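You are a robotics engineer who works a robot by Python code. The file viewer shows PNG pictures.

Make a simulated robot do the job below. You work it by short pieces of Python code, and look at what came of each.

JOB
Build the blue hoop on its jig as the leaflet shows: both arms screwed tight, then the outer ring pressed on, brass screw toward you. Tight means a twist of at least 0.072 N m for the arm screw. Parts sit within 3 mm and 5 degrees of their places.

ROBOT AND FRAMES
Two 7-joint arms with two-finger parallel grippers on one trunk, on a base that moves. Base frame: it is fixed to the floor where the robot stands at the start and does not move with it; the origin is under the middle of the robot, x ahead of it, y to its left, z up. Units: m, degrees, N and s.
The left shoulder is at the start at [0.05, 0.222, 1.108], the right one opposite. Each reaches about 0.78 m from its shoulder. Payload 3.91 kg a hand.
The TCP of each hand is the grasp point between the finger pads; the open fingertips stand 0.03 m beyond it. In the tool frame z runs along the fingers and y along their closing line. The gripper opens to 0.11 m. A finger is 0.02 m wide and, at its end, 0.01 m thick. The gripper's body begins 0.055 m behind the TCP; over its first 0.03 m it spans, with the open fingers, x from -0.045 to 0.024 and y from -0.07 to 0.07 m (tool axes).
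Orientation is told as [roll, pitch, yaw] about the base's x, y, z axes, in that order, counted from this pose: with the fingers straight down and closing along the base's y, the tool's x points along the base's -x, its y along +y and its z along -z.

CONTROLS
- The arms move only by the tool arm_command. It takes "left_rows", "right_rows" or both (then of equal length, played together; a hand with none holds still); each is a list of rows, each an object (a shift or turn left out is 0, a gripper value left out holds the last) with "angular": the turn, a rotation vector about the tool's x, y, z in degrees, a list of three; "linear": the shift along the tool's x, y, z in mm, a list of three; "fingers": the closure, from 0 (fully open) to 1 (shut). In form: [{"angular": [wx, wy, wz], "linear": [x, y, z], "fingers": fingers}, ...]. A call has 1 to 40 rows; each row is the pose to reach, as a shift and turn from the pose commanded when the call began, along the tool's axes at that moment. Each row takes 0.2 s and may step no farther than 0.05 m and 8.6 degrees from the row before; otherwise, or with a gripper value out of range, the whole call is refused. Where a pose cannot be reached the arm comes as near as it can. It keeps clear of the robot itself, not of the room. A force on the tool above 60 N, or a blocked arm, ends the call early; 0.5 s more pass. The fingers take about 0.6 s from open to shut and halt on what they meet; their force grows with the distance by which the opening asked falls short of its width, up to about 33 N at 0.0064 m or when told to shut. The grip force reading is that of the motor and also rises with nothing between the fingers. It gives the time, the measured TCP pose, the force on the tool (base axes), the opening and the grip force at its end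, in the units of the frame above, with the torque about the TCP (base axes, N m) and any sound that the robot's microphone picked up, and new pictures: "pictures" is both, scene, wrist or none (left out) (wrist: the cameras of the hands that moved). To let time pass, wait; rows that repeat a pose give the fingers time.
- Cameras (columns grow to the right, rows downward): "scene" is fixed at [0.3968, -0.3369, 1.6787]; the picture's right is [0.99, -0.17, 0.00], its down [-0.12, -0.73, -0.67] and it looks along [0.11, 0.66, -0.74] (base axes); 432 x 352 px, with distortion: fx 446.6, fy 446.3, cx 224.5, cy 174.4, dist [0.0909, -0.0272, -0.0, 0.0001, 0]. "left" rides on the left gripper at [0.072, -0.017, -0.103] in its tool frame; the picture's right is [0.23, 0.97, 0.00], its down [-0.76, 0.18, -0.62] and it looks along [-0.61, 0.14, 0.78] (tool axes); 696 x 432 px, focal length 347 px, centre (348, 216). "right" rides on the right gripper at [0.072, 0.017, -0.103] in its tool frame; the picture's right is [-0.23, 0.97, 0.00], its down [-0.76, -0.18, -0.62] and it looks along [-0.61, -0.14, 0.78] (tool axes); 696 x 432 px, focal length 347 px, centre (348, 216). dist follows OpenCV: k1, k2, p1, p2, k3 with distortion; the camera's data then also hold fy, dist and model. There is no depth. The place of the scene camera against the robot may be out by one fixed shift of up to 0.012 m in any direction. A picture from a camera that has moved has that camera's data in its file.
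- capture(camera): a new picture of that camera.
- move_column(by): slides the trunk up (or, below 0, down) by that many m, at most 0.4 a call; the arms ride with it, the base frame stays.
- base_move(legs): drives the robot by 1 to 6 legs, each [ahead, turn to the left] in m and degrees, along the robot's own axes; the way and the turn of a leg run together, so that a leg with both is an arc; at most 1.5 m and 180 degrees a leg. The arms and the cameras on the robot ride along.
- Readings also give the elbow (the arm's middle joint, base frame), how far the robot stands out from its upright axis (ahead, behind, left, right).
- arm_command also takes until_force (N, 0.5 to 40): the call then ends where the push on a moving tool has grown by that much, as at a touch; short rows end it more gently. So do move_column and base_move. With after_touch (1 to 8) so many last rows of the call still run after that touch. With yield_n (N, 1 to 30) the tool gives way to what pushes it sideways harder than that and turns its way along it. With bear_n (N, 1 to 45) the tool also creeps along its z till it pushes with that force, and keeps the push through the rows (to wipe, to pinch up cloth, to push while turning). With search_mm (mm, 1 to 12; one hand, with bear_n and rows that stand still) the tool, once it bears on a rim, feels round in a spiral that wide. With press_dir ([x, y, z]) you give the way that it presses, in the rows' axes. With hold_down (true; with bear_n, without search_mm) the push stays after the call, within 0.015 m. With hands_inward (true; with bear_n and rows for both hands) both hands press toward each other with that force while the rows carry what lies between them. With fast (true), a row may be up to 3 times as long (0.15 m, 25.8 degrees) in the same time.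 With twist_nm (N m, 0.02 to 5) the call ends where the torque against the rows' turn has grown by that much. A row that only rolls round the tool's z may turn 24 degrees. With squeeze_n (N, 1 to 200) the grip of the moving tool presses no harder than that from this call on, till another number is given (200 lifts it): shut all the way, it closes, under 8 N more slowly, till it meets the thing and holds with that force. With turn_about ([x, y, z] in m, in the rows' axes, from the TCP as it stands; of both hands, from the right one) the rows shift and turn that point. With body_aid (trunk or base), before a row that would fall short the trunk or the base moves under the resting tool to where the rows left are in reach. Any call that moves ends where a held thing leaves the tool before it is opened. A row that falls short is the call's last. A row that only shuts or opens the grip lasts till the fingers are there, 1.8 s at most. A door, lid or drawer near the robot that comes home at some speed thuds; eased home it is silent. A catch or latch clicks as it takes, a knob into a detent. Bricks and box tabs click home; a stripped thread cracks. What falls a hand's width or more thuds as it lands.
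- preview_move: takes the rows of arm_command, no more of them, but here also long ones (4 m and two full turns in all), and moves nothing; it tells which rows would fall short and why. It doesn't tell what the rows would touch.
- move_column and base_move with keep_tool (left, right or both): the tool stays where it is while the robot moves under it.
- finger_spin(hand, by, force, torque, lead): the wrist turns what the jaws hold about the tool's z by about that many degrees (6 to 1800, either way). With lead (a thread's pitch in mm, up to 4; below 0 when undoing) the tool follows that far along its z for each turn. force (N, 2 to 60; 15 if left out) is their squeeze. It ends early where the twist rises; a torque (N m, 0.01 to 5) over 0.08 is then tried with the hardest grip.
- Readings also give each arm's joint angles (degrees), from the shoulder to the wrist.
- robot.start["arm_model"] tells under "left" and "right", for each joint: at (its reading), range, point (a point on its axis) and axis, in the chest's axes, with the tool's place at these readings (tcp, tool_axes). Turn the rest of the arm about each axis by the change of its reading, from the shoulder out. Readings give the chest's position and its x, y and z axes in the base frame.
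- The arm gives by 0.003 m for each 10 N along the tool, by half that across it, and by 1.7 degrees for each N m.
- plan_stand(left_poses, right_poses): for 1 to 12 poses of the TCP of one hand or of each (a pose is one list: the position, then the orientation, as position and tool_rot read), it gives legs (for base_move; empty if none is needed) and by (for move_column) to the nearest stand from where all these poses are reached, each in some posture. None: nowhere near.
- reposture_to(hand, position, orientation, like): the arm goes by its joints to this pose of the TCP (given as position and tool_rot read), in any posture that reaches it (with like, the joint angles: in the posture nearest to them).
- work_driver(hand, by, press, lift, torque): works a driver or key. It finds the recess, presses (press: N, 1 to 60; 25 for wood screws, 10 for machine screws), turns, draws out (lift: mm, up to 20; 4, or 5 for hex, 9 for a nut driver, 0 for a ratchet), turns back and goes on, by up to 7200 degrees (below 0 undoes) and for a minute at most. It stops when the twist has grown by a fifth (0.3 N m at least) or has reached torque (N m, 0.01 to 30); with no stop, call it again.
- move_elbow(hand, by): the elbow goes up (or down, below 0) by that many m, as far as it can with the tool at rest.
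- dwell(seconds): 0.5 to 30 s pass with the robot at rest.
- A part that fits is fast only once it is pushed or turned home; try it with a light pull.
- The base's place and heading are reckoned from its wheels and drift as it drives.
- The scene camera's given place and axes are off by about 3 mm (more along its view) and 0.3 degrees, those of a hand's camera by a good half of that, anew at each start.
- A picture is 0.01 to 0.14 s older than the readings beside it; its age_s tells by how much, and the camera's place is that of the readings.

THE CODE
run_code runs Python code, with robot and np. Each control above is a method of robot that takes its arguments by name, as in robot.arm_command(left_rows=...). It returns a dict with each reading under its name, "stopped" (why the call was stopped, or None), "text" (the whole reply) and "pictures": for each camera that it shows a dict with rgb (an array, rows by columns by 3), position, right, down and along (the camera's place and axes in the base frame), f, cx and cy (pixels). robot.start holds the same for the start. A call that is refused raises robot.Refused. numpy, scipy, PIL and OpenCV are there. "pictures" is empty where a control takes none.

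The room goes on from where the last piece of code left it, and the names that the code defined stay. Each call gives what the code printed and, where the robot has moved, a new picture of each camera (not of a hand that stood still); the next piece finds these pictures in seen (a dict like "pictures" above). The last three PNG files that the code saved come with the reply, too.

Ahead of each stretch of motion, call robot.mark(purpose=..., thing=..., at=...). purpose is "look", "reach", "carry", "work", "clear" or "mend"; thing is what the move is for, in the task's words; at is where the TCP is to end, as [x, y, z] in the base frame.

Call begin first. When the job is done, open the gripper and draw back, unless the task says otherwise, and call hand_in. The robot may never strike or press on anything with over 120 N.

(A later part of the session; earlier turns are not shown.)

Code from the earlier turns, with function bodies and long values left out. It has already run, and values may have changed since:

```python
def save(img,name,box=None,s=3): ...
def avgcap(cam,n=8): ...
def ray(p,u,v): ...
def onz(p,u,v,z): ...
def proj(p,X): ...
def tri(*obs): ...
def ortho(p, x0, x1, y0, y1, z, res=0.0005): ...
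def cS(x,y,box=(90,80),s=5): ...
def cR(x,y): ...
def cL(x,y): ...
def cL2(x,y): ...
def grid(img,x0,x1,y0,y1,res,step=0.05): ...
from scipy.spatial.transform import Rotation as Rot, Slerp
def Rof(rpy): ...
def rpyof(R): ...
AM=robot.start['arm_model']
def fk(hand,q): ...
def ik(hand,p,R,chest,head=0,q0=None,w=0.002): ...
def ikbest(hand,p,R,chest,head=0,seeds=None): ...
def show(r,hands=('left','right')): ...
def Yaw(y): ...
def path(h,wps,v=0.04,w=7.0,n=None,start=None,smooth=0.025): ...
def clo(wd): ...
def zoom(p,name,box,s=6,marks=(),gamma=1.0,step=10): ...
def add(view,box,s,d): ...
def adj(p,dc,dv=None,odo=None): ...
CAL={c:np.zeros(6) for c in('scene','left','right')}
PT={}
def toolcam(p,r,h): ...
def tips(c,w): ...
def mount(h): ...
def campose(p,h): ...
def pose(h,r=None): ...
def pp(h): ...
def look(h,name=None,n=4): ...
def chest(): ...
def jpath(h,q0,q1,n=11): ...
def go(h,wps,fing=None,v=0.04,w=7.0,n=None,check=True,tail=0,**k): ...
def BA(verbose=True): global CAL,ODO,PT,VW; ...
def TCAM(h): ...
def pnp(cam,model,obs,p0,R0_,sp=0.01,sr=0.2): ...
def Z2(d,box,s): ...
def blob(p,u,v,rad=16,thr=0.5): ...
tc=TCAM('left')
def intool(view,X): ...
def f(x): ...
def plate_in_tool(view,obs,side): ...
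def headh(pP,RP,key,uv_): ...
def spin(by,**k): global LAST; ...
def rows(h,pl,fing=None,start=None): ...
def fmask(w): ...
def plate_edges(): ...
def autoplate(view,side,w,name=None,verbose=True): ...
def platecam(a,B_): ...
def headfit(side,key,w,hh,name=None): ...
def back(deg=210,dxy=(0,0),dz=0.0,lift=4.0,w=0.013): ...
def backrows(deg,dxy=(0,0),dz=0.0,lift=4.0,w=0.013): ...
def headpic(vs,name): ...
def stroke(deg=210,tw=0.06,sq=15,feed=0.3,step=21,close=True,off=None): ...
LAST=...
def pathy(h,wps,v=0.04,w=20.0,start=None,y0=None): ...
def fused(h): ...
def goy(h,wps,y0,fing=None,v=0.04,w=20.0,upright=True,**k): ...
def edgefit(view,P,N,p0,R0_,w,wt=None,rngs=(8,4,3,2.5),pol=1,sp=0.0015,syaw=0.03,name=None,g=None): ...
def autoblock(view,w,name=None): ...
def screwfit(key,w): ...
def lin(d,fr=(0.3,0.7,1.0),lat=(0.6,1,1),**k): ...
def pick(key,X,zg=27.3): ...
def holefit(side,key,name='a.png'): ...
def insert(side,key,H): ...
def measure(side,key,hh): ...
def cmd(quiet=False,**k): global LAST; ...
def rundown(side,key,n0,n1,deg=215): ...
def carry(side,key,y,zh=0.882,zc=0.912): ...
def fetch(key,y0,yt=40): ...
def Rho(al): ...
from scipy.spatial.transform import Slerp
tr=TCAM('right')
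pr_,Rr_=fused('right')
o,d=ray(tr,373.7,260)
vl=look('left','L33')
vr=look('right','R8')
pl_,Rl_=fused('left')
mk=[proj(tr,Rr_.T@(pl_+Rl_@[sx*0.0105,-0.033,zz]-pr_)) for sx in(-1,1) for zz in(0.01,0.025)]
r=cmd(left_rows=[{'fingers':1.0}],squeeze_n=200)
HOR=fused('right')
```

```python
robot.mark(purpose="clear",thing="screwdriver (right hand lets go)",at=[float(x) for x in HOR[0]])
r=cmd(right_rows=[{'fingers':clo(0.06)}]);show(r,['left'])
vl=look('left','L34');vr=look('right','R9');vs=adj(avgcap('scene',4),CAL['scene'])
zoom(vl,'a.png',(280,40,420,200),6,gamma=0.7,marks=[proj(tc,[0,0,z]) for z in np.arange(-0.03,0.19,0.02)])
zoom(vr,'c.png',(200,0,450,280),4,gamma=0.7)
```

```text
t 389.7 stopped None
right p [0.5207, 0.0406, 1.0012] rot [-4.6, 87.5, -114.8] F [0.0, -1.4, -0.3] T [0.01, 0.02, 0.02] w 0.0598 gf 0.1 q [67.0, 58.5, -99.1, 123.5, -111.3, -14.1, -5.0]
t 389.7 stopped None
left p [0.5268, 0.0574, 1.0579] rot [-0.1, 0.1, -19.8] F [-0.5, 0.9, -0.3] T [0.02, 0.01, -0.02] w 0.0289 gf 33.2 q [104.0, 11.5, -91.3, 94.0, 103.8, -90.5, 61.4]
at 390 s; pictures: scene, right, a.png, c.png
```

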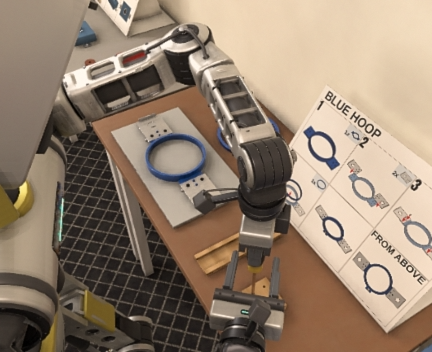

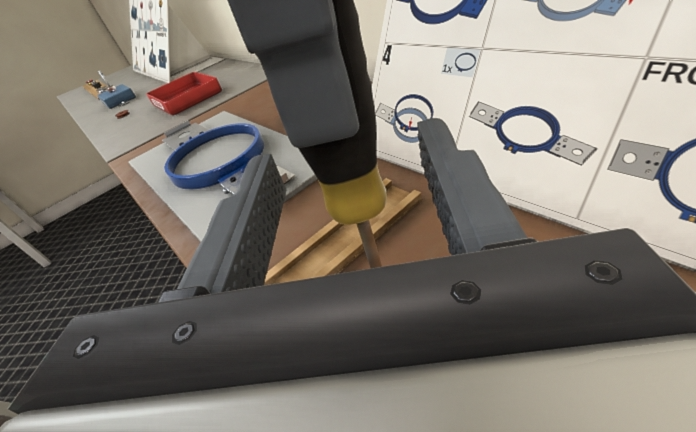

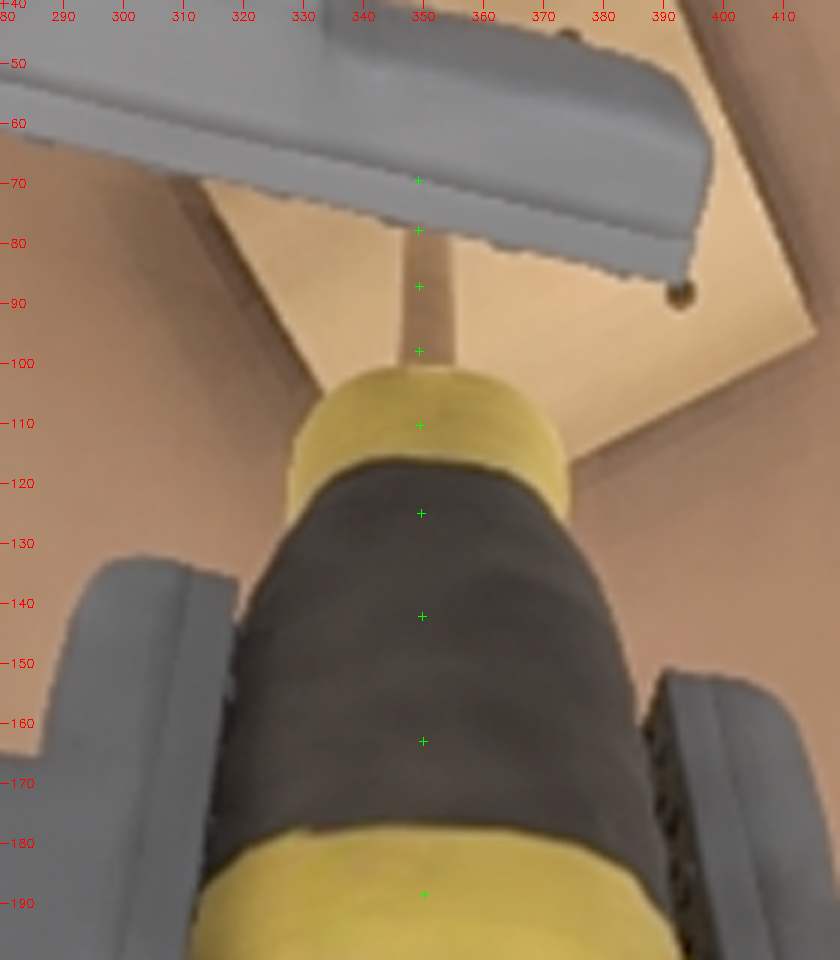

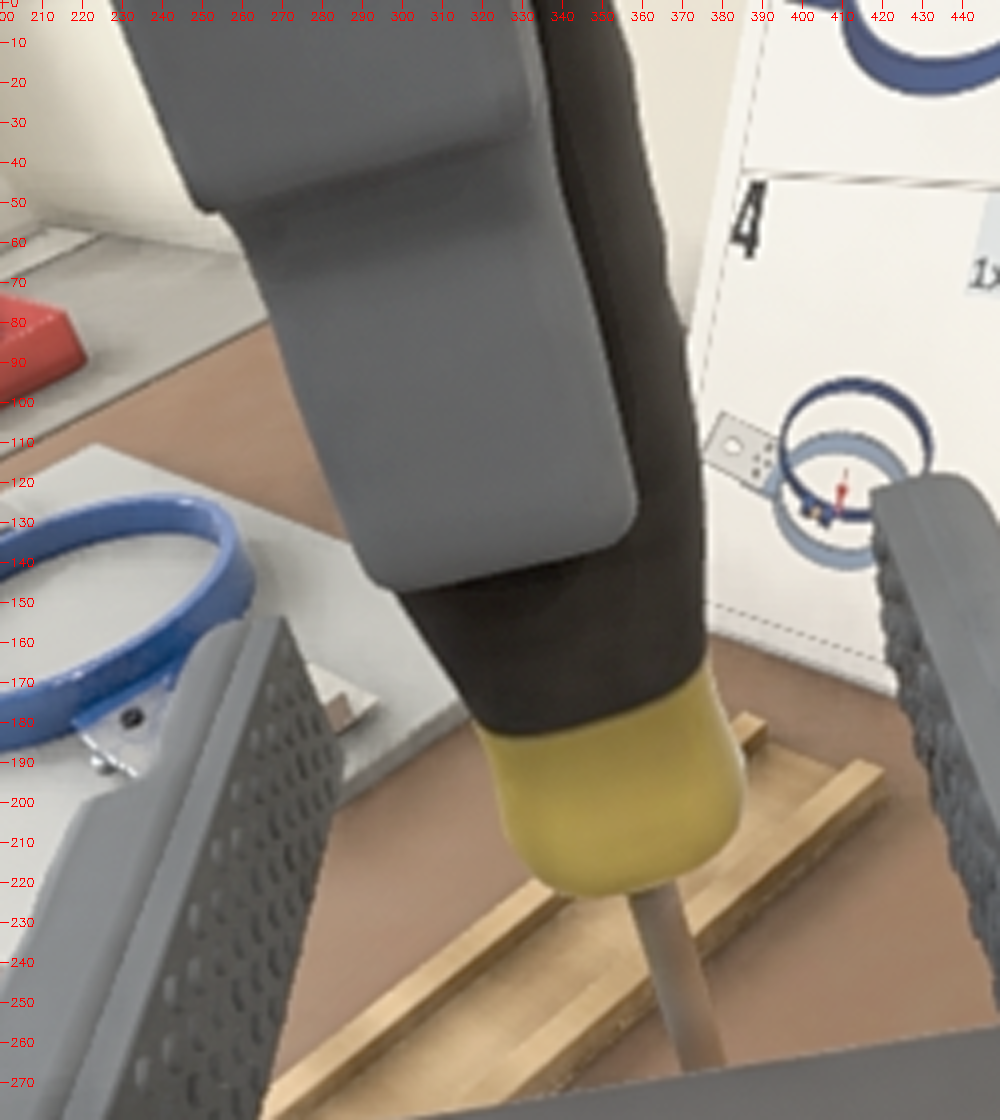

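```python
print(np.array(AM['left']['range']).T)
ch=np.array(LAST['chest position']);print(ch,LAST['robot x, y, heading'])
q0=np.array(LAST['left_joint angles'])
for nm in ['hRn','hRf','hLn','hLf']:
    for yw in (-20,10,40,70,100):
        q,e,a,el=ik('left',np.r_[PT[nm][:2],1.025],Yaw(yw),ch,1.4,q0,w=0.01)
        print(nm,yw,np.round(q),round(e*1000,1),round(a,1),np.round(el,2))
stL=fused('left')
for yw in (10,40):
  wp=[(stL[0]+0.07*np.array([np.cos(np.radians(70)),np.sin(np.radians(70)),0]),Yaw(-20)),(np.r_[0.47,0.32,1.055],Yaw(yw-10)),(np.r_[PT['hRn'][:2],1.04],Yaw(yw))]
  print(yw,robot.preview_move(left_rows=rows('left',path('left',wp,start=stL),start=stL))['text'])
```

```text
[[ -66.  -23. -147.    2. -164. -115. -172.]
 [ 170.  147.  147.  144.  164.  115.  172.]]
[0.133  0.069  1.1689] [0.1332, 0.0744, 1.4]
hRn -20 [ 95.  82. -84. 130.  97. -97.  27.] 0.0 0.0 [0.23 0.59 1.18]
hRn 10 [ 95.  82. -84. 130.  97. -97.  57.] 0.0 0.0 [0.23 0.59 1.18]
hRn 40 [ 95.  82. -85. 130.  97. -97.  87.] 0.0 0.0 [0.23 0.59 1.18]
hRn 70 [ 95.  82. -85. 130.  97. -97. 117.] 0.0 0.0 [0.23 0.59 1.18]
hRn 100 [ 96.  82. -86. 130.  97. -97. 147.] 0.0 0.0 [0.23 0.59 1.18]
hRf -20 [ 98.  78. -90. 121.  96. -96.  22.] 0.0 0.0 [0.25 0.58 1.18]
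hRf 10 [ 98.  78. -90. 121.  96. -96.  52.] 0.0 0.0 [0.25 0.58 1.18]
hRf 40 [ 98.  78. -90. 121.  96. -96.  82.] 0.0 0.0 [0.25 0.58 1.18]
hRf 70 [ 99.  78. -90. 121.  96. -96. 112.] 0.0 0.0 [0.25 0.58 1.18]
hRf 100 [ 99.  78. -91. 121.  96. -96. 142.] 0.0 0.0 [0.25 0.58 1.18]
hLn -20 [ 49. 119. -56. 115. 106. -79. -21.] 0.0 0.0 [0.08 0.56 1.26]
hLn 10 [ 49. 119. -56. 115. 106. -79.   9.] 0.0 0.0 [0.08 0.56 1.26]
hLn 40 [ 49. 119. -56. 115. 106. -79.  39.] 0.0 0.0 [0.08 0.56 1.26]
hLn 70 [ 49. 119. -56. 115. 106. -79.  69.] 0.0 0.0 [0.08 0.56 1.26]
hLn 100 [ 48. 120. -56. 115. 106. -79.  98.] 0.0 0.0 [0.08 0.56 1.27]
hLf -20 [ 36. 114. -45. 107. 107. -79. -22.] 0.0 0.0 [0.12 0.57 1.27]
hLf 10 [ 36. 114. -45. 107. 107. -79.   8.] 0.0 0.0 [0.12 0.57 1.27]
hLf 40 [ 36. 114. -45. 107. 107. -79.  38.] 0.0 0.0 [0.12 0.57 1.27]
hLf 70 [ 36. 114. -45. 107. 107. -79.  68.] 0.0 0.0 [0.12 0.57 1.27]
hLf 100 [ 35. 115. -45. 107. 108. -78.  97.] 0.0 0.0 [0.12 0.57 1.27]
10 every row is in reach
40 every row is in reach
at 390 s; pictures: scene
```

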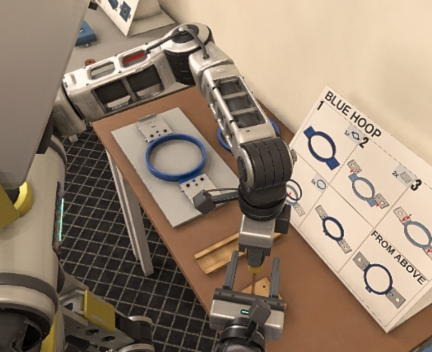

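```python
tg=np.r_[PT['hRn'][:2],1.04]
robot.mark(purpose="carry",thing="screwdriver, to the near right arm screw",at=[float(x) for x in tg])
wp=[(stL[0]+0.07*np.array([np.cos(np.radians(70)),np.sin(np.radians(70)),0]),Yaw(-20)),(np.r_[0.475,0.31,1.056],Yaw(14)),(tg,Yaw(22))]
r=go('left',wp,v=0.035,pictures='none')
vl=look('left','L35');vr=look('right','R10');vs=adj(avgcap('scene',4),CAL['scene'])
pl_,Rl_=fused('left')
tip0=pl_+Rl_@[0,0,0.175];hd=np.r_[PT['hRn'][:2],0.844]
zoom(vl,'a.png',(290,20,420,120),8,gamma=0.8,marks=[proj(tc,[0,0,0.175]),proj(vl,hd)])
u,v_=proj(vs,tip0).astype(int);zoom(vs,'b.png',(u-35,v_-40,u+35,v_+30),12,gamma=0.8,marks=[proj(vs,tip0),proj(vs,hd)])
u,v_=proj(vr,tip0).astype(int);zoom(vr,'c.png',(u-45,v_-50,u+45,v_+40),10,gamma=0.8,marks=[proj(vr,tip0),proj(vr,hd)])
```

```text
t 392.5 stopped None
left p [0.441, 0.3899, 1.0411] rot [0.1, 0.1, 21.8] F [-1.2, 0.3, -0.5] T [-0.01, 0.03, 0.04] w 0.0289 gf 33.2 q [106.6, 81.2, -94.2, 129.3, 99.8, -97.9, 69.1]
left pose [0.441  0.3906 1.0425] [ 0.08  0.05 21.77]
   err mm [1.6 0.  2.5] deg [ 0.06  0.07 -0.23]
at 393 s; pictures: scene, left, a.png, b.png, c.png
```

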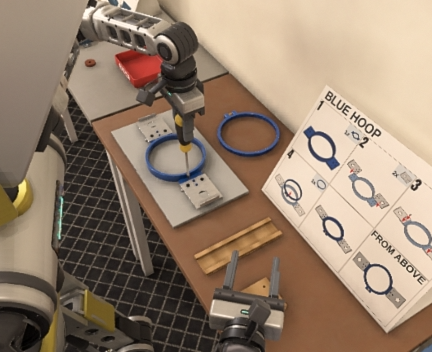

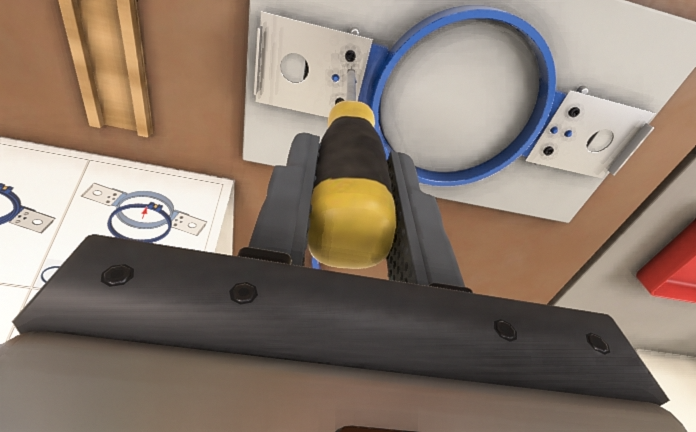

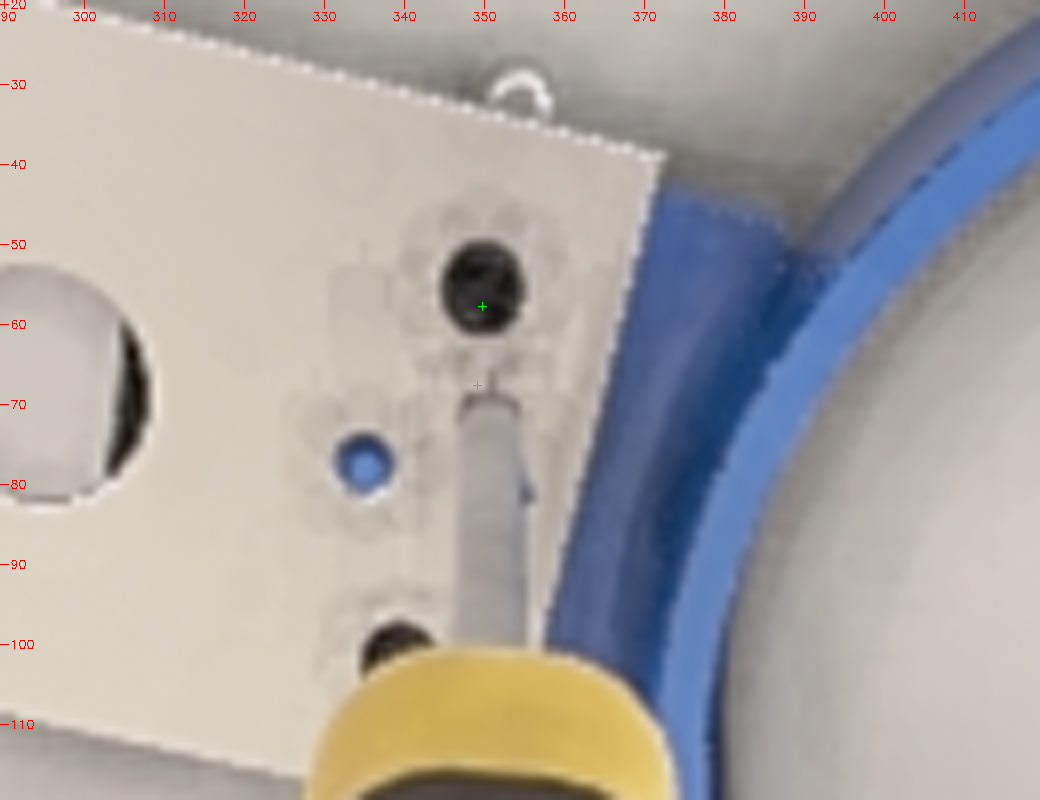

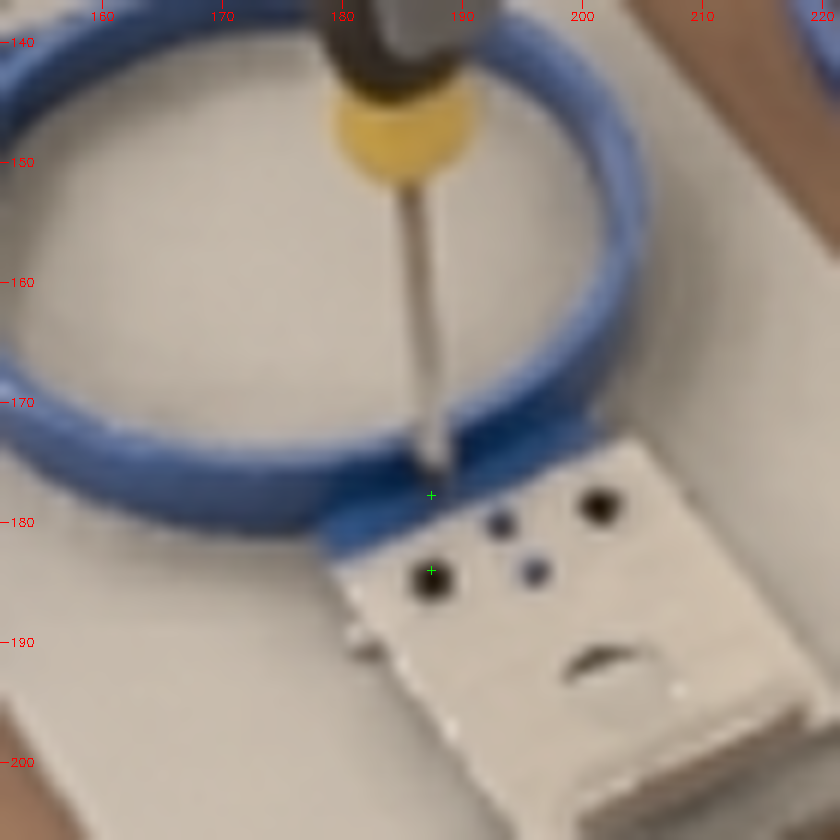

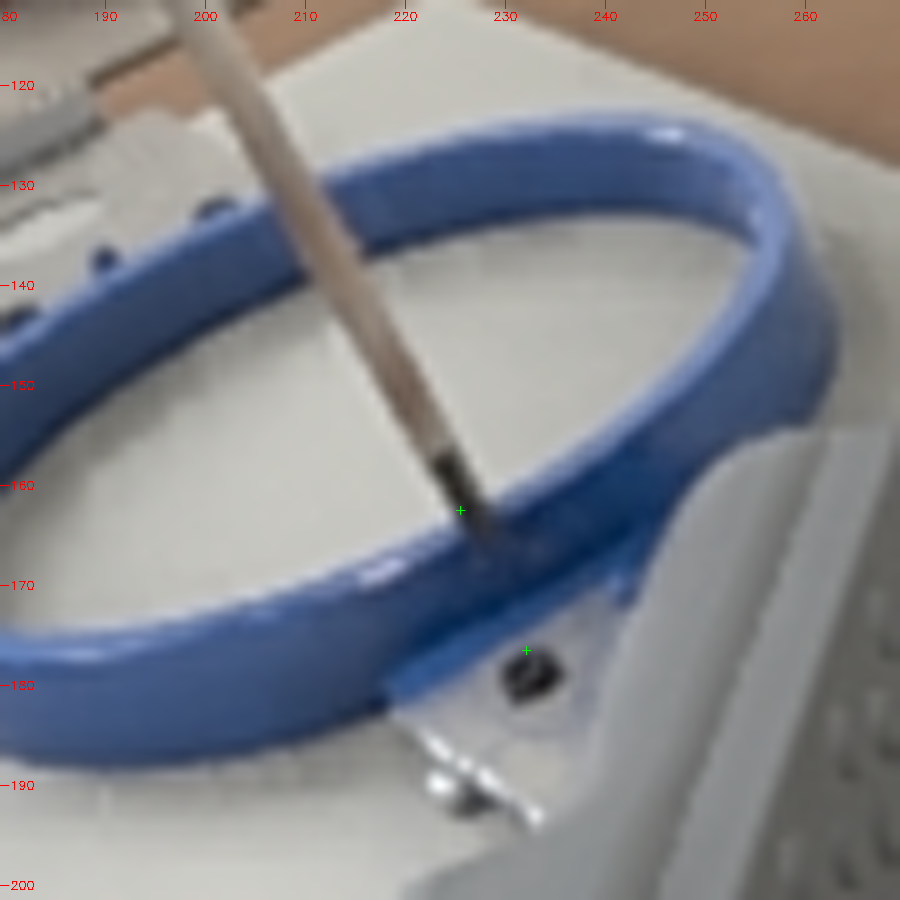

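```python
def tz(u,v_,z):
    o,d=ray(tc,u,v_);return o+d*(z-o[2])/d[2]
for L in (0.178,0.182,0.186): print(L,tz(351,65.3,L)*1000,'shaft end',tz(350.7,71.8,L-0.012)*1000)
zh=pl_[2]-0.844
print('head',tz(349.8,56.0,zh)*1000,zh)
# tip by three views, each shifted so that the head agrees
hd_l=pl_+Rl_@tz(349.8,56.0,zh)
oS=proj(vs,hd_l)-[187.4,184.6];oR=proj(vr,hd_l)-[232.6,178.2];oL=proj(vl,hd_l)-[349.8,56.0]
X,e=tri((vl,*([351,65.3]+oL)),(vr,*([228.7,168.3]+oR)),(vs,*([187.6,178.5]+oS)))
print(Rl_.T@(X-pl_)*1000,e,'tip-head',(X-hd_l)*1000)
zoom(vr,'c.png',(210,145,245,190),22,gamma=0.5)
zoom(vl,'a.png',(335,42,365,80),24,gamma=0.5)
```

```text
0.178 [  1.225    1.1413 178.    ] shaft end [ -0.1822   1.1599 166.    ]
0.182 [  0.1797   1.4147 182.    ] shaft end [ -1.2948   1.4457 170.    ]
0.186 [ -0.8655   1.688  186.    ] shaft end [ -2.4074   1.7314 174.    ]
head [  2.8314  -0.1037 197.7827] 0.19778271694665006
[ -0.0151   2.2513 182.0598] [array([1. , 0.5]), array([-0.2, -1. ]), array([0. , 0.8])] tip-head [ 1.7905  3.2266 15.724 ]
at 393 s; pictures: c.png, a.png
```

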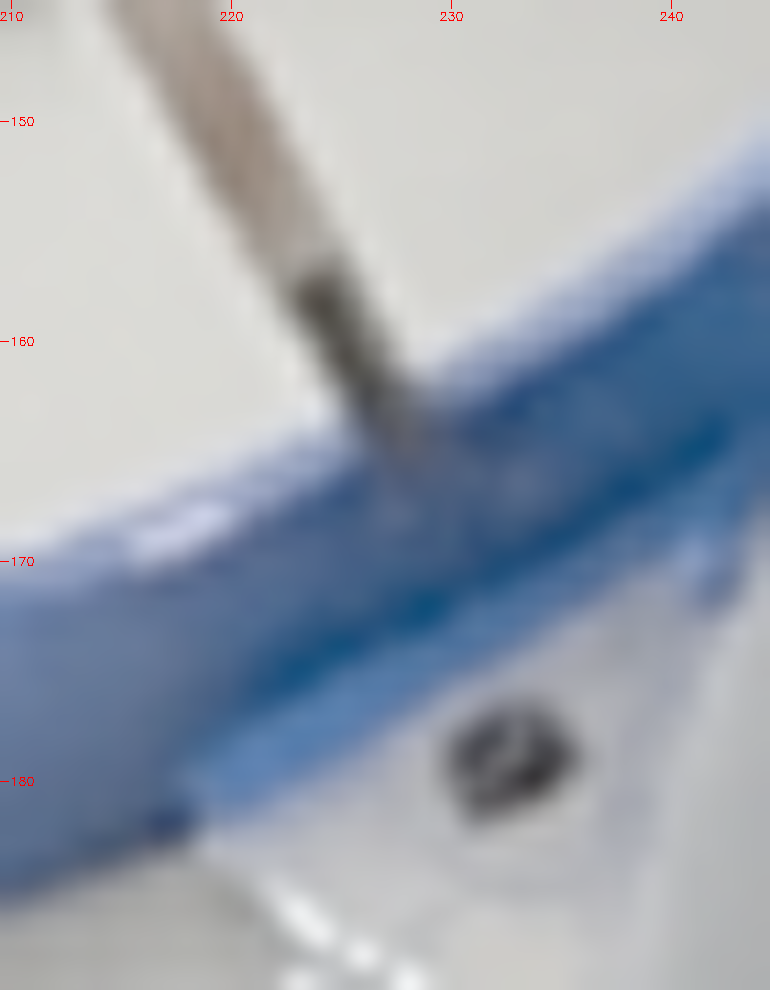

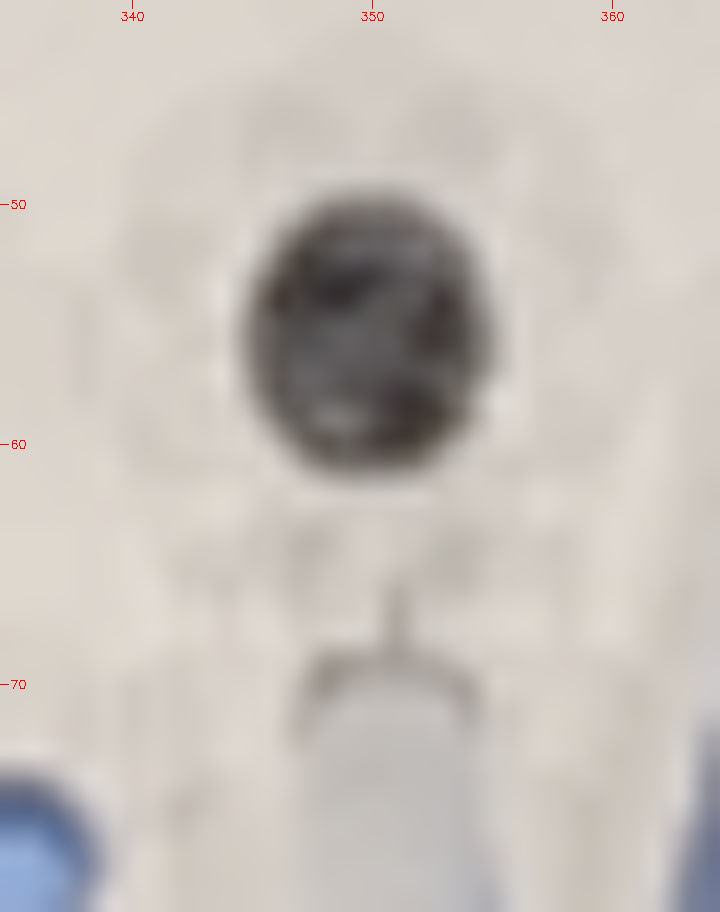

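```python
TIP=np.array([0.2,1.4,181.0])
robot.mark(purpose="work",thing="near right arm screw",at=[0.4385,0.3885,1.031])
r=lin([2.2,-1.3,10.5],pictures='none');show(r,['left'])
def chk(name,box=(325,40,375,90)):
    global vl,vr,vs,pl_,Rl_
    vl=look('left',name);pl_,Rl_=fused('left');print('z',pl_[2],'gap',(pl_[2]-0.844)*1000-TIP[2])
    zh=pl_[2]-0.844
    # where a head right under the tip would show
    a=np.linspace(0,2*np.pi,12,endpoint=False)
    mk=[proj(tc,np.array([TIP[0]/1000+0.004*np.cos(t),TIP[1]/1000+0.004*np.sin(t),zh+0.0017])) for t in a]
    zoom(vl,'a.png',box,18,gamma=0.6,marks=mk)
chk('L36')
vr=look('right');zoom(vr,'c.png',(210,145,245,190),22,gamma=0.5)
```

```text
t 393.5 stopped None
left p [0.4385, 0.3874, 1.0294] rot [0.1, 0.1, 21.7] F [-0.2, 0.7, 0.8] T [-0.03, 0.04, 0.0] w 0.0289 gf 33.3 q [105.0, 81.6, -95.0, 130.4, 98.1, -96.2, 69.5]
z 1.0297199927161713 gap 4.719992716171333
at 394 s; pictures: scene, left, a.png, c.png
```

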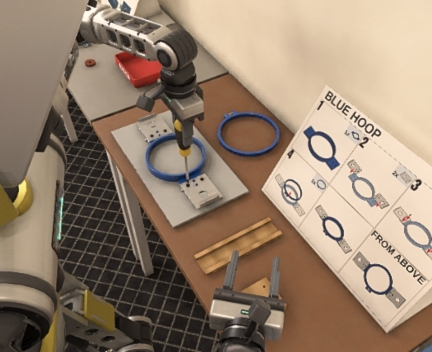

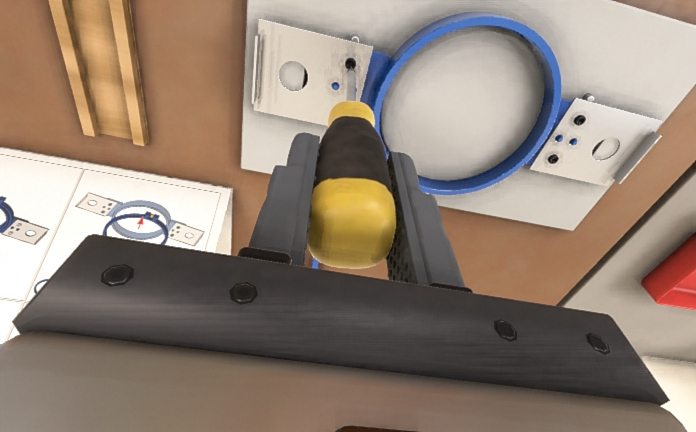

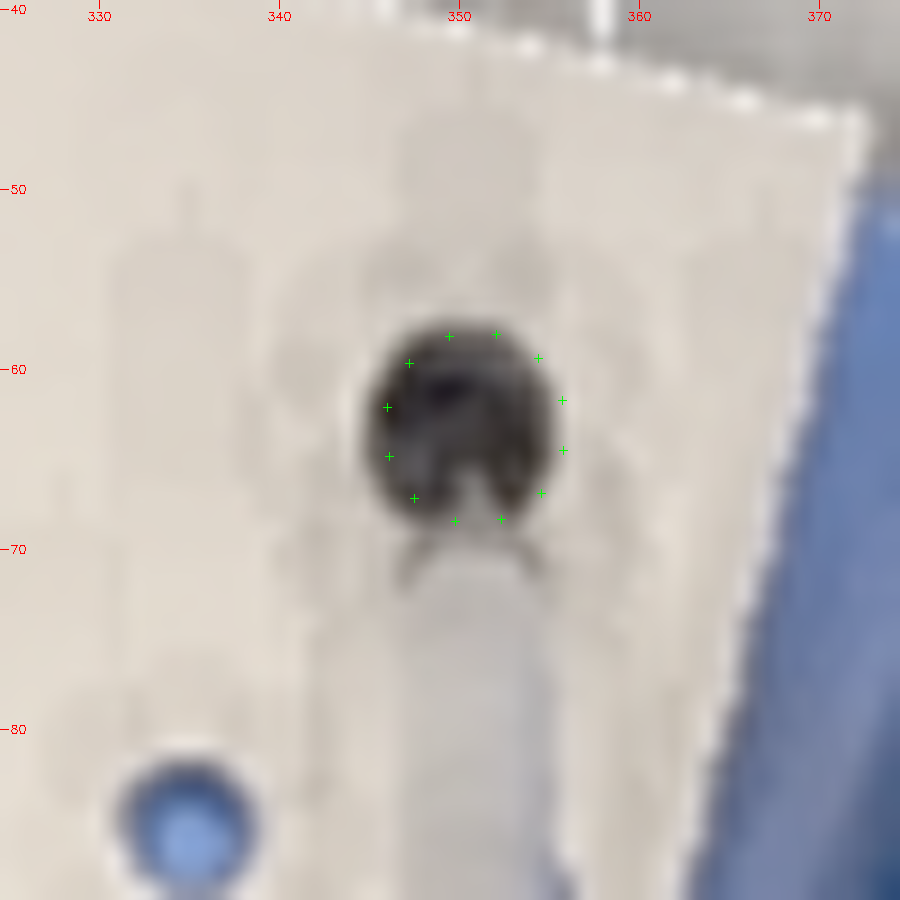

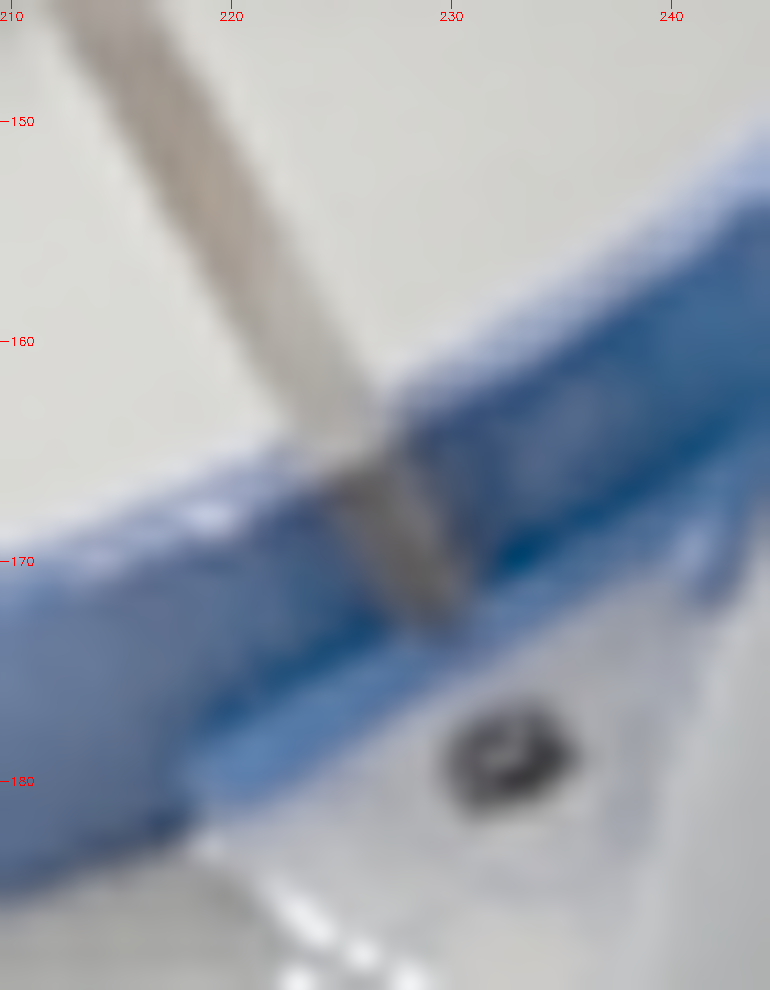

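```python
r=robot.work_driver(hand='left',by=360,press=10,lift=4,torque=0.12);LAST=r
print(r['text'])
chk('L37')
```

```text
t: 410.7
left_position: [0.438, 0.3877, 1.0208]
left_tool_rot: [0.4, 0.4, -11.8]
left_force: [-0.7, 0.1, -0.1]
left_wrist_torque: [0.02, -0.02, 0.01]
left_width: 0.0289
left_gripper_force: 33.2
left_joint angles: [100.1, 81.6, -91.5, 131.0, 96.5, -95.9, 36.7]
left_elbow: [0.2347, 0.5876, 1.184]
right_position: [0.5217, 0.0399, 1.0]
right_tool_rot: [-5.0, 87.6, -115.1]
right_force: [0.6, 0.1, -0.1]
right_wrist_torque: [-0.02, 0.01, -0.02]
right_width: 0.0598
right_gripper_force: 0.1
right_joint angles: [66.8, 58.4, -99.3, 123.2, -111.6, -14.4, -5.0]
right_elbow: [0.3496, -0.3904, 1.0994]
trunk travel left (down, up): [-0.414, 0.069]
robot x, y, heading: [0.1332, 0.0744, 1.4]
stands out: [0.436, 0.293, 0.576, 0.528]
chest position: [0.1332, 0.0714, 1.172]
chest axes: [[0.9998, 0.0214, 0.0001], [-0.0214, 0.9998, 0.0001], [-0.0001, -0.0001, 1.0]]
turned: 0.0
stopped: the twist has grown
z 1.0216289900131819 gap -3.371009986818109
at 411 s; pictures: scene, left, a.png
```

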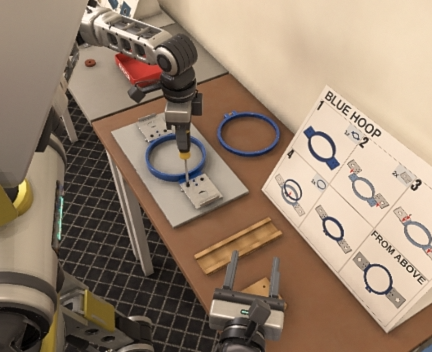

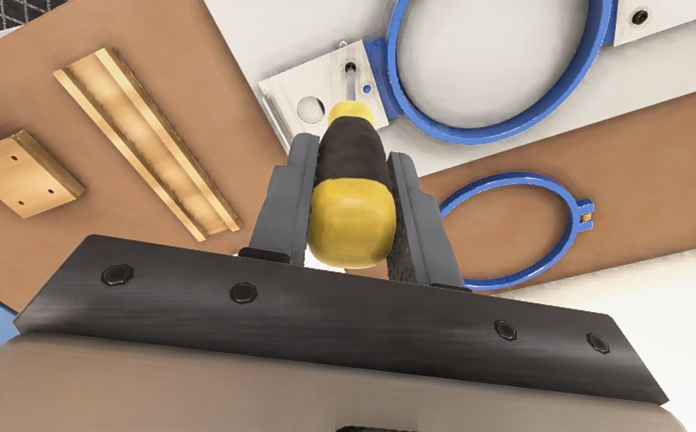

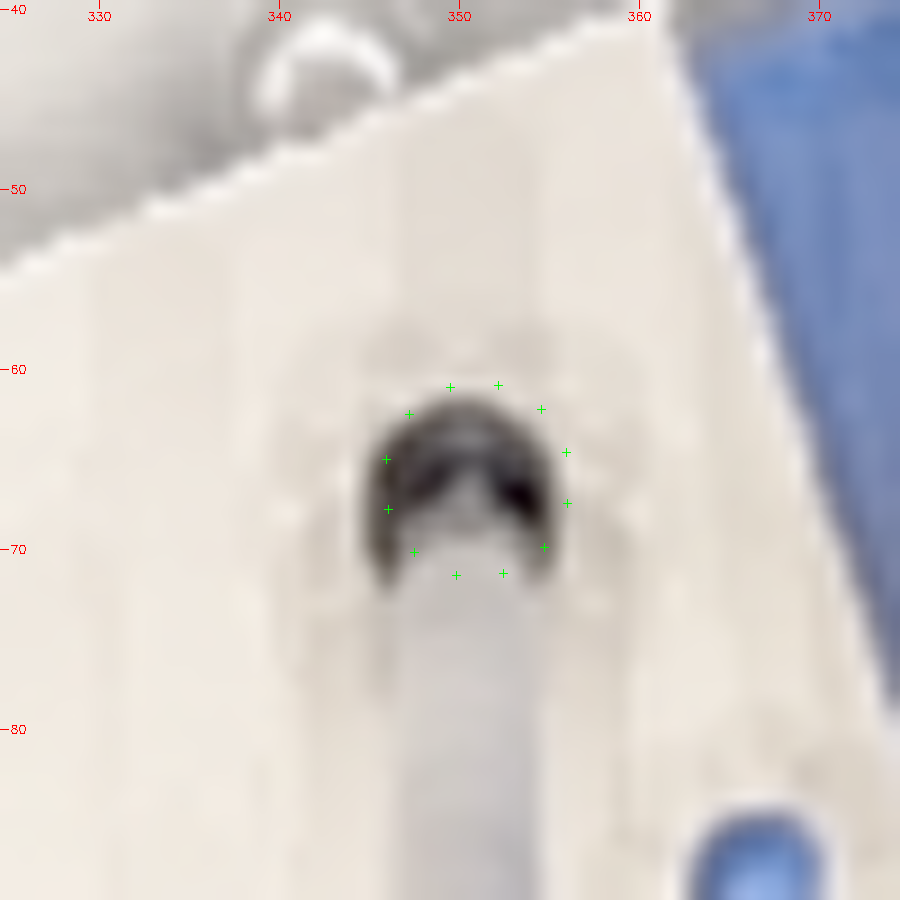

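```python
r=cmd(left_rows=[{'angular':[0,0,0]}]*2+[{'angular':[0,0,1.0*(i+1)]} for i in range(14)],bear_n=8,twist_nm=0.12,pictures='none')
T=[r['left_wrist_torque']]
for i in range(2):
    r2=robot.dwell(seconds=0.5);T.append(r2['left_wrist_torque']);print(r2['left_wrist_torque'],r2['left_force'],r2['left_tool_rot'])
print(r2['text'])
chk('L38')
```

```text
t 412.9 stopped stopped in row 9 (left hand): the torque grew by the amount asked; the commanded pose is now the measured one
left p [0.4377, 0.3879, 1.0208] rot [0.4, 0.5, -16.7] F [0.5, 0.0, -0.7] T [0.01, 0.01, 0.02] w 0.0289 gf 33.2 q [99.6, 81.7, -91.1, 131.0, 96.5, -96.0, 31.7]
[-0.03, -0.05, 0.01] [-0.4, 0.0, -0.3] [0.4, 0.5, -16.7]
[0.0, -0.04, 0.01] [0.1, -0.4, 0.4] [0.4, 0.5, -16.7]
t: 413.9
left_position: [0.4377, 0.388, 1.0208]
left_tool_rot: [0.4, 0.5, -16.7]
left_force: [0.1, -0.4, 0.4]
left_mean force: [-0.28, 0.13, 0.04]
left_wrist_torque: [0.0, -0.04, 0.01]
left_width: 0.0289
left_gripper_force: 32.9
left_joint angles: [99.6, 81.7, -91.1, 131.0, 96.5, -95.9, 31.7]
left_elbow: [0.2326, 0.5841, 1.1826]
right_position: [0.5219, 0.0398, 1.0]
right_tool_rot: [-4.6, 87.5, -114.9]
right_force: [0.9, 0.3, -0.2]
right_mean force: [-0.01, 0.13, 0.38]
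right_wrist_torque: [0.01, 0.02, 0.02]
right_width: 0.0598
right_gripper_force: 0.1
right_joint angles: [66.8, 58.4, -99.3, 123.2, -111.6, -14.4, -5.0]
right_elbow: [0.3496, -0.3904, 1.0994]
trunk travel left (down, up): [-0.414, 0.069]
robot x, y, heading: [0.1332, 0.0744, 1.4]
stands out: [0.436, 0.293, 0.576, 0.528]
chest position: [0.1332, 0.0714, 1.1722]
chest axes: [[0.9998, 0.0215, 0.0], [-0.0215, 0.9998, 0.0], [0.0, 0.0, 1.0]]
z 1.0211496503166806 gap -3.8503496833193935
at 414 s; pictures: scene, left, a.png
```

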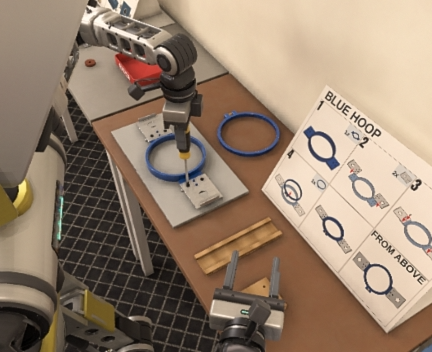

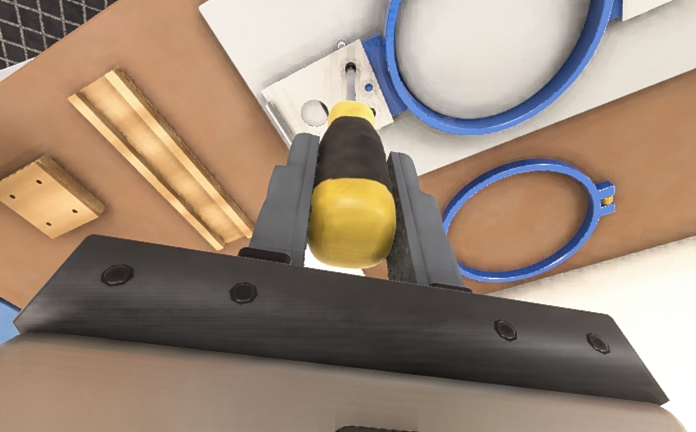

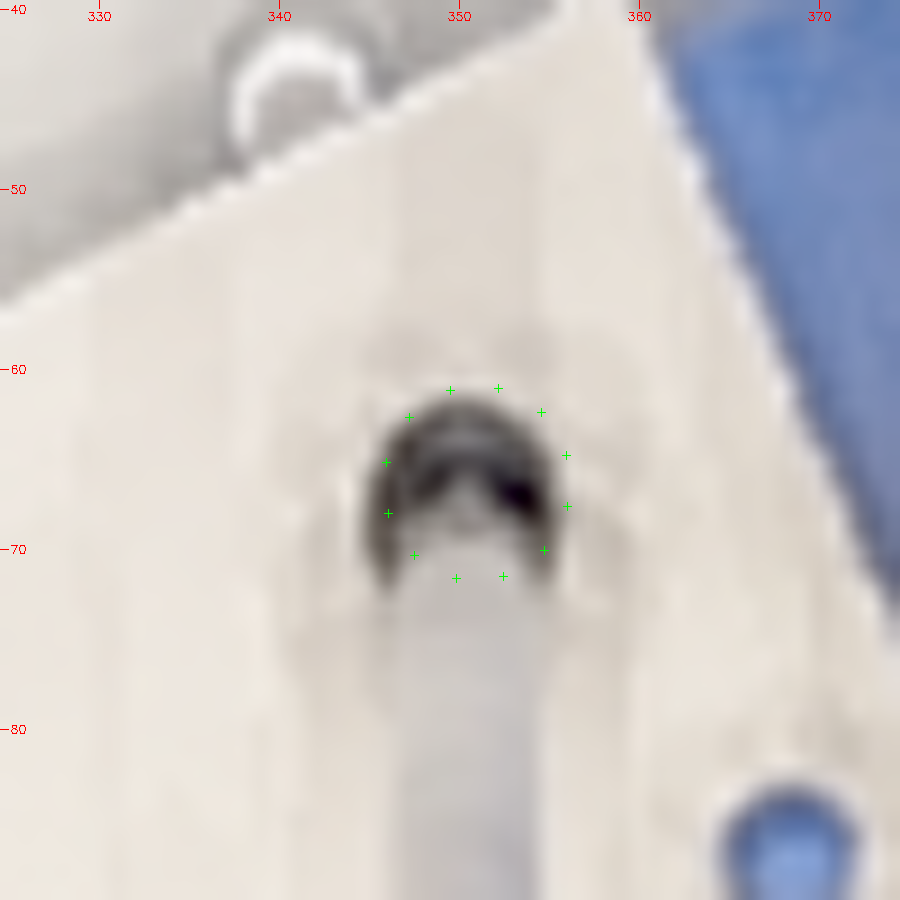

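```python
p,R=fused('left');tipw=p+R@(TIP/1000);off=tipw[:2]-PT['hRn'][:2];print(tipw,off*1000)
def tonext(nm,yw,off,gap=0.0075,via=None,hgt=0.014):
    p,R=fused('left');Rn=Yaw(yw)
    tg=np.r_[PT[nm][:2]+off,0.844+gap]-Rn@(TIP/1000)
    robot.mark(purpose="reach",thing="next arm screw, with the screwdriver",at=[float(x) for x in tg])
    r=lin([0,0,-9],fr=(0.5,1.0),lat=(0,0),pictures='none') if False else None
    up=p-R[:,2]*hgt
    sl=Slerp([0,1],Rot.from_matrix([R,Rn]))
    mid=(up+tg)/2;mid[2]=max(up[2],tg[2])+(0.004 if via is None else via)
    wp=[(up,R)]
    if via is not None:
        a=up+(tg-up)*0.12;a[2]=mid[2];b=up+(tg-up)*0.88;b[2]=mid[2]
        wp+=[(a,sl(0.15).as_matrix()),(b,sl(0.9).as_matrix())]
    else: wp+=[(mid,sl(0.5).as_matrix())]
    wp+=[(tg,Rn)]
    return wp
wp=tonext('hRf',22,off)
for p,R in path('left',wp,v=0.012,w=7): print(np.round(p+R@(TIP/1000),4),np.round(rpyof(R),1))
```

```text
[0.4372 0.3903 0.8402] [-2.2689 -0.3284]
[0.4372 0.39   0.8469] [  0.4   0.3 -16.7]
[0.4373 0.3902 0.8545] [  0.3   0.3 -15.9]
[0.4408 0.3917 0.8564] [  0.3   0.3 -10.1]
[0.4476 0.3945 0.8577] [ 0.3  0.2 -4.2]
[0.4547 0.3973 0.8581] [0.2 0.1 1.6]
[0.4604 0.3996 0.8577] [0.2 0.1 7.4]
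[0.466  0.4018 0.856 ] [ 0.1  0.1 13.3]
[0.4717 0.4041 0.8532] [ 0.   0.  19.1]
[0.4745 0.4052 0.8515] [ 0.  0. 22.]
at 414 s; pictures: none, as the robot has not moved
```

```python
wp=tonext('hRf',22,off,gap=0.0055)
r=go('left',wp,v=0.012,w=7,pictures='none')
chk('L39')
```

```text
t 416.1 stopped None
left p [0.4747, 0.4032, 1.0299] rot [0.1, 0.0, 21.7] F [0.0, 0.2, -0.3] T [0.0, 0.03, -0.01] w 0.0289 gf 33.0 q [98.1, 78.0, -89.0, 121.6, 96.1, -96.9, 64.4]
left pose [0.4755 0.4029 1.0304] [ 0.2  -0.04 21.68]
   err mm [ 0.3 -1.1 -0.1] deg [ 0.2   0.03 -0.32]
z 1.0301566583356365 gap 5.156658335636536
at 416 s; pictures: scene, left, a.png
```

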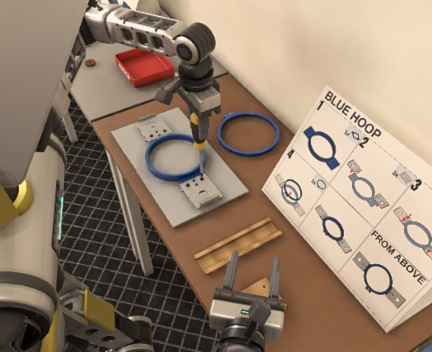

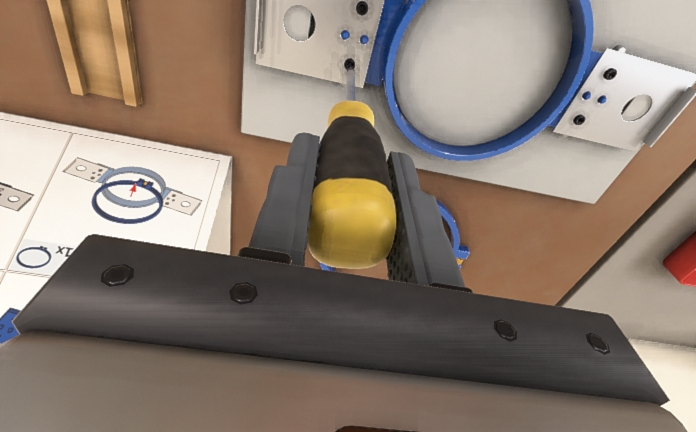

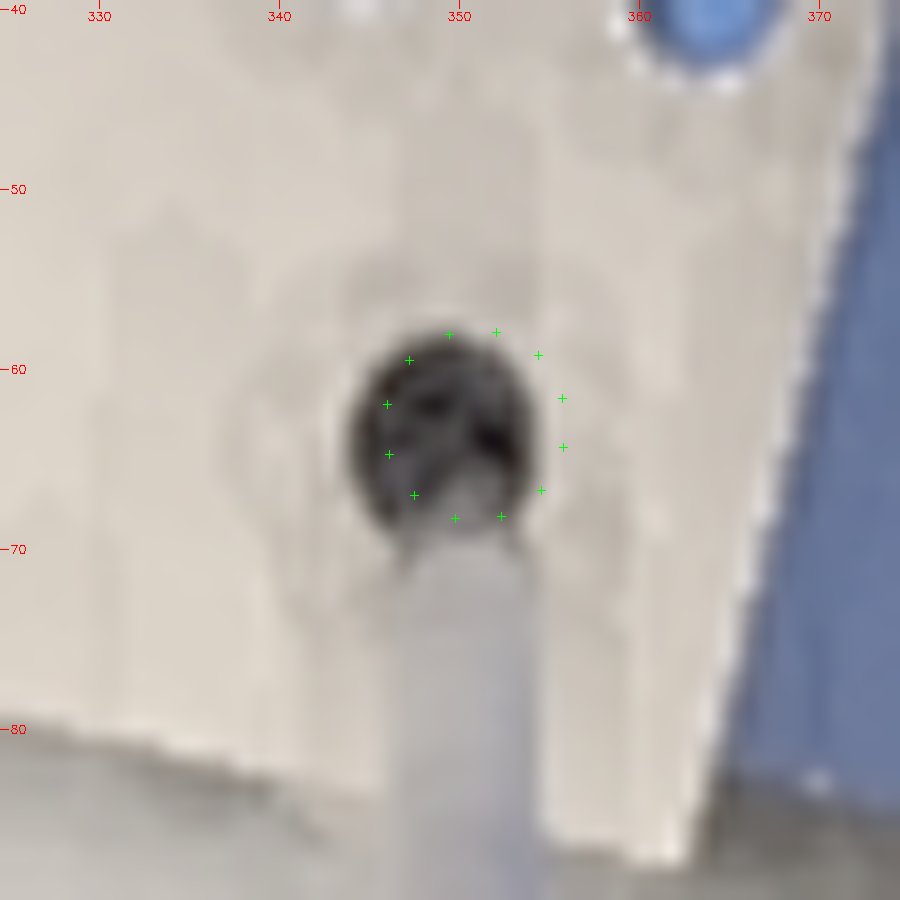

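```python
robot.mark(purpose="work",thing="far right arm screw",at=[0.4747,0.403,1.021])
def drive():
    global LAST
    r=robot.work_driver(hand='left',by=360,press=10,lift=4,torque=0.12);LAST=r
    show(r,['left']);print([l for l in r['text'].split('\n') if not l.startswith(('left_','right_','trunk','robot x','stands','chest'))])
    return r
r=drive();chk('L40')
```

```text
t 433.8 stopped the twist has grown
left p [0.4742, 0.4071, 1.0223] rot [-0.8, 0.2, -11.9] F [-0.3, -0.1, 1.0] T [0.03, 0.0, 0.0] w 0.0289 gf 32.7 q [93.6, 78.7, -85.7, 121.1, 95.4, -96.2, 29.6]
['t: 433.8', 'turned: 0.0', 'stopped: the twist has grown']
z 1.0223300663634072 gap -2.6699336365927877
at 434 s; pictures: scene, left, a.png
```

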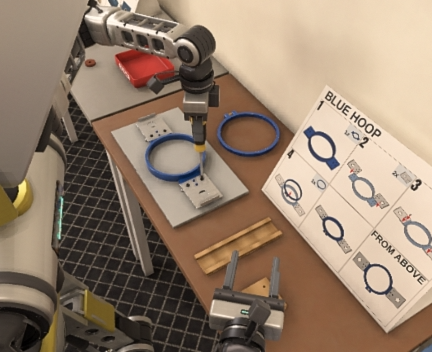

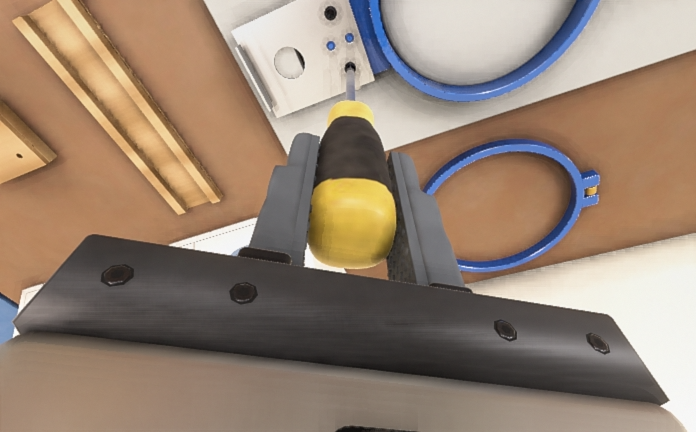

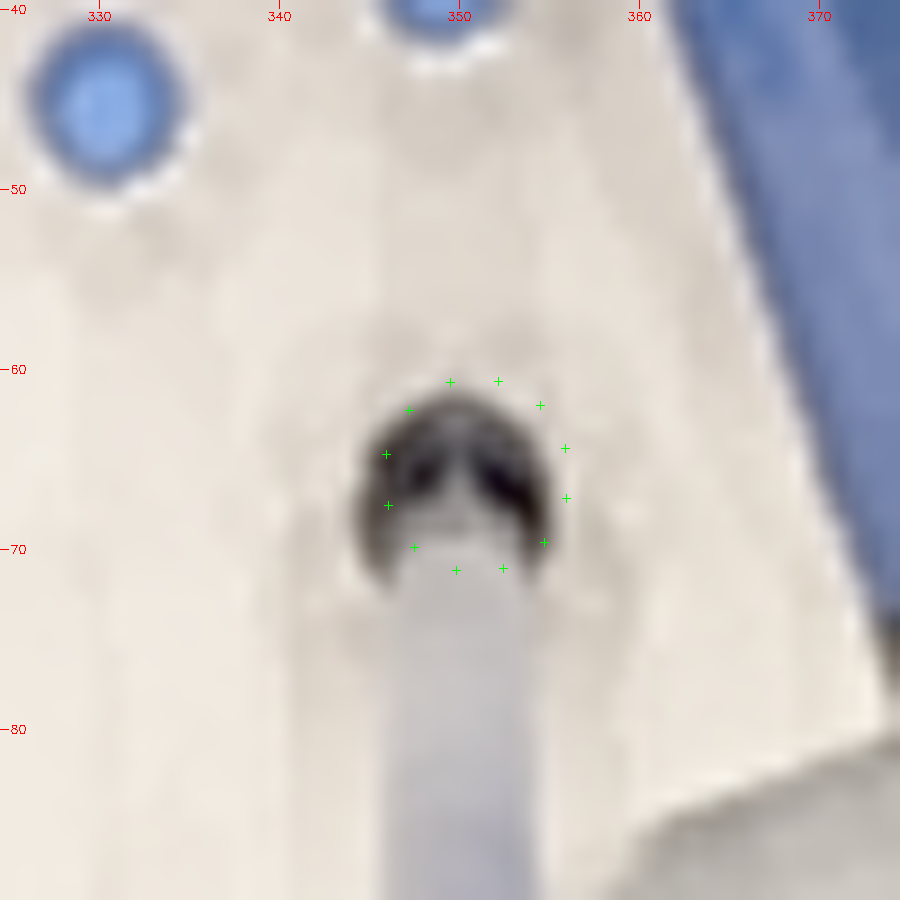

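```python
def prove(n=24):
    y0=LAST['left_tool_rot'][2]
    r=cmd(left_rows=[{'angular':[0,0,0]}]*2+[{'angular':[0,0,1.0*(i+1)]} for i in range(n)],bear_n=8,twist_nm=0.12,pictures='none')
    print('rolled',y0-r['left_tool_rot'][2]);return r
r=prove();chk('L41')
```

```text
t 436.1 stopped stopped in row 9 (left hand): the torque grew by the amount asked; the commanded pose is now the measured one
left p [0.4761, 0.4082, 1.02] rot [-1.2, 0.0, -17.1] F [-0.4, -0.6, -0.4] T [-0.03, -0.01, 0.06] w 0.0289 gf 32.9 q [93.1, 79.1, -85.2, 121.1, 95.6, -96.0, 24.0]
rolled 5.200000000000001
z 1.0213658988142778 gap -3.6341011857222156
at 436 s; pictures: scene, left, a.png
```

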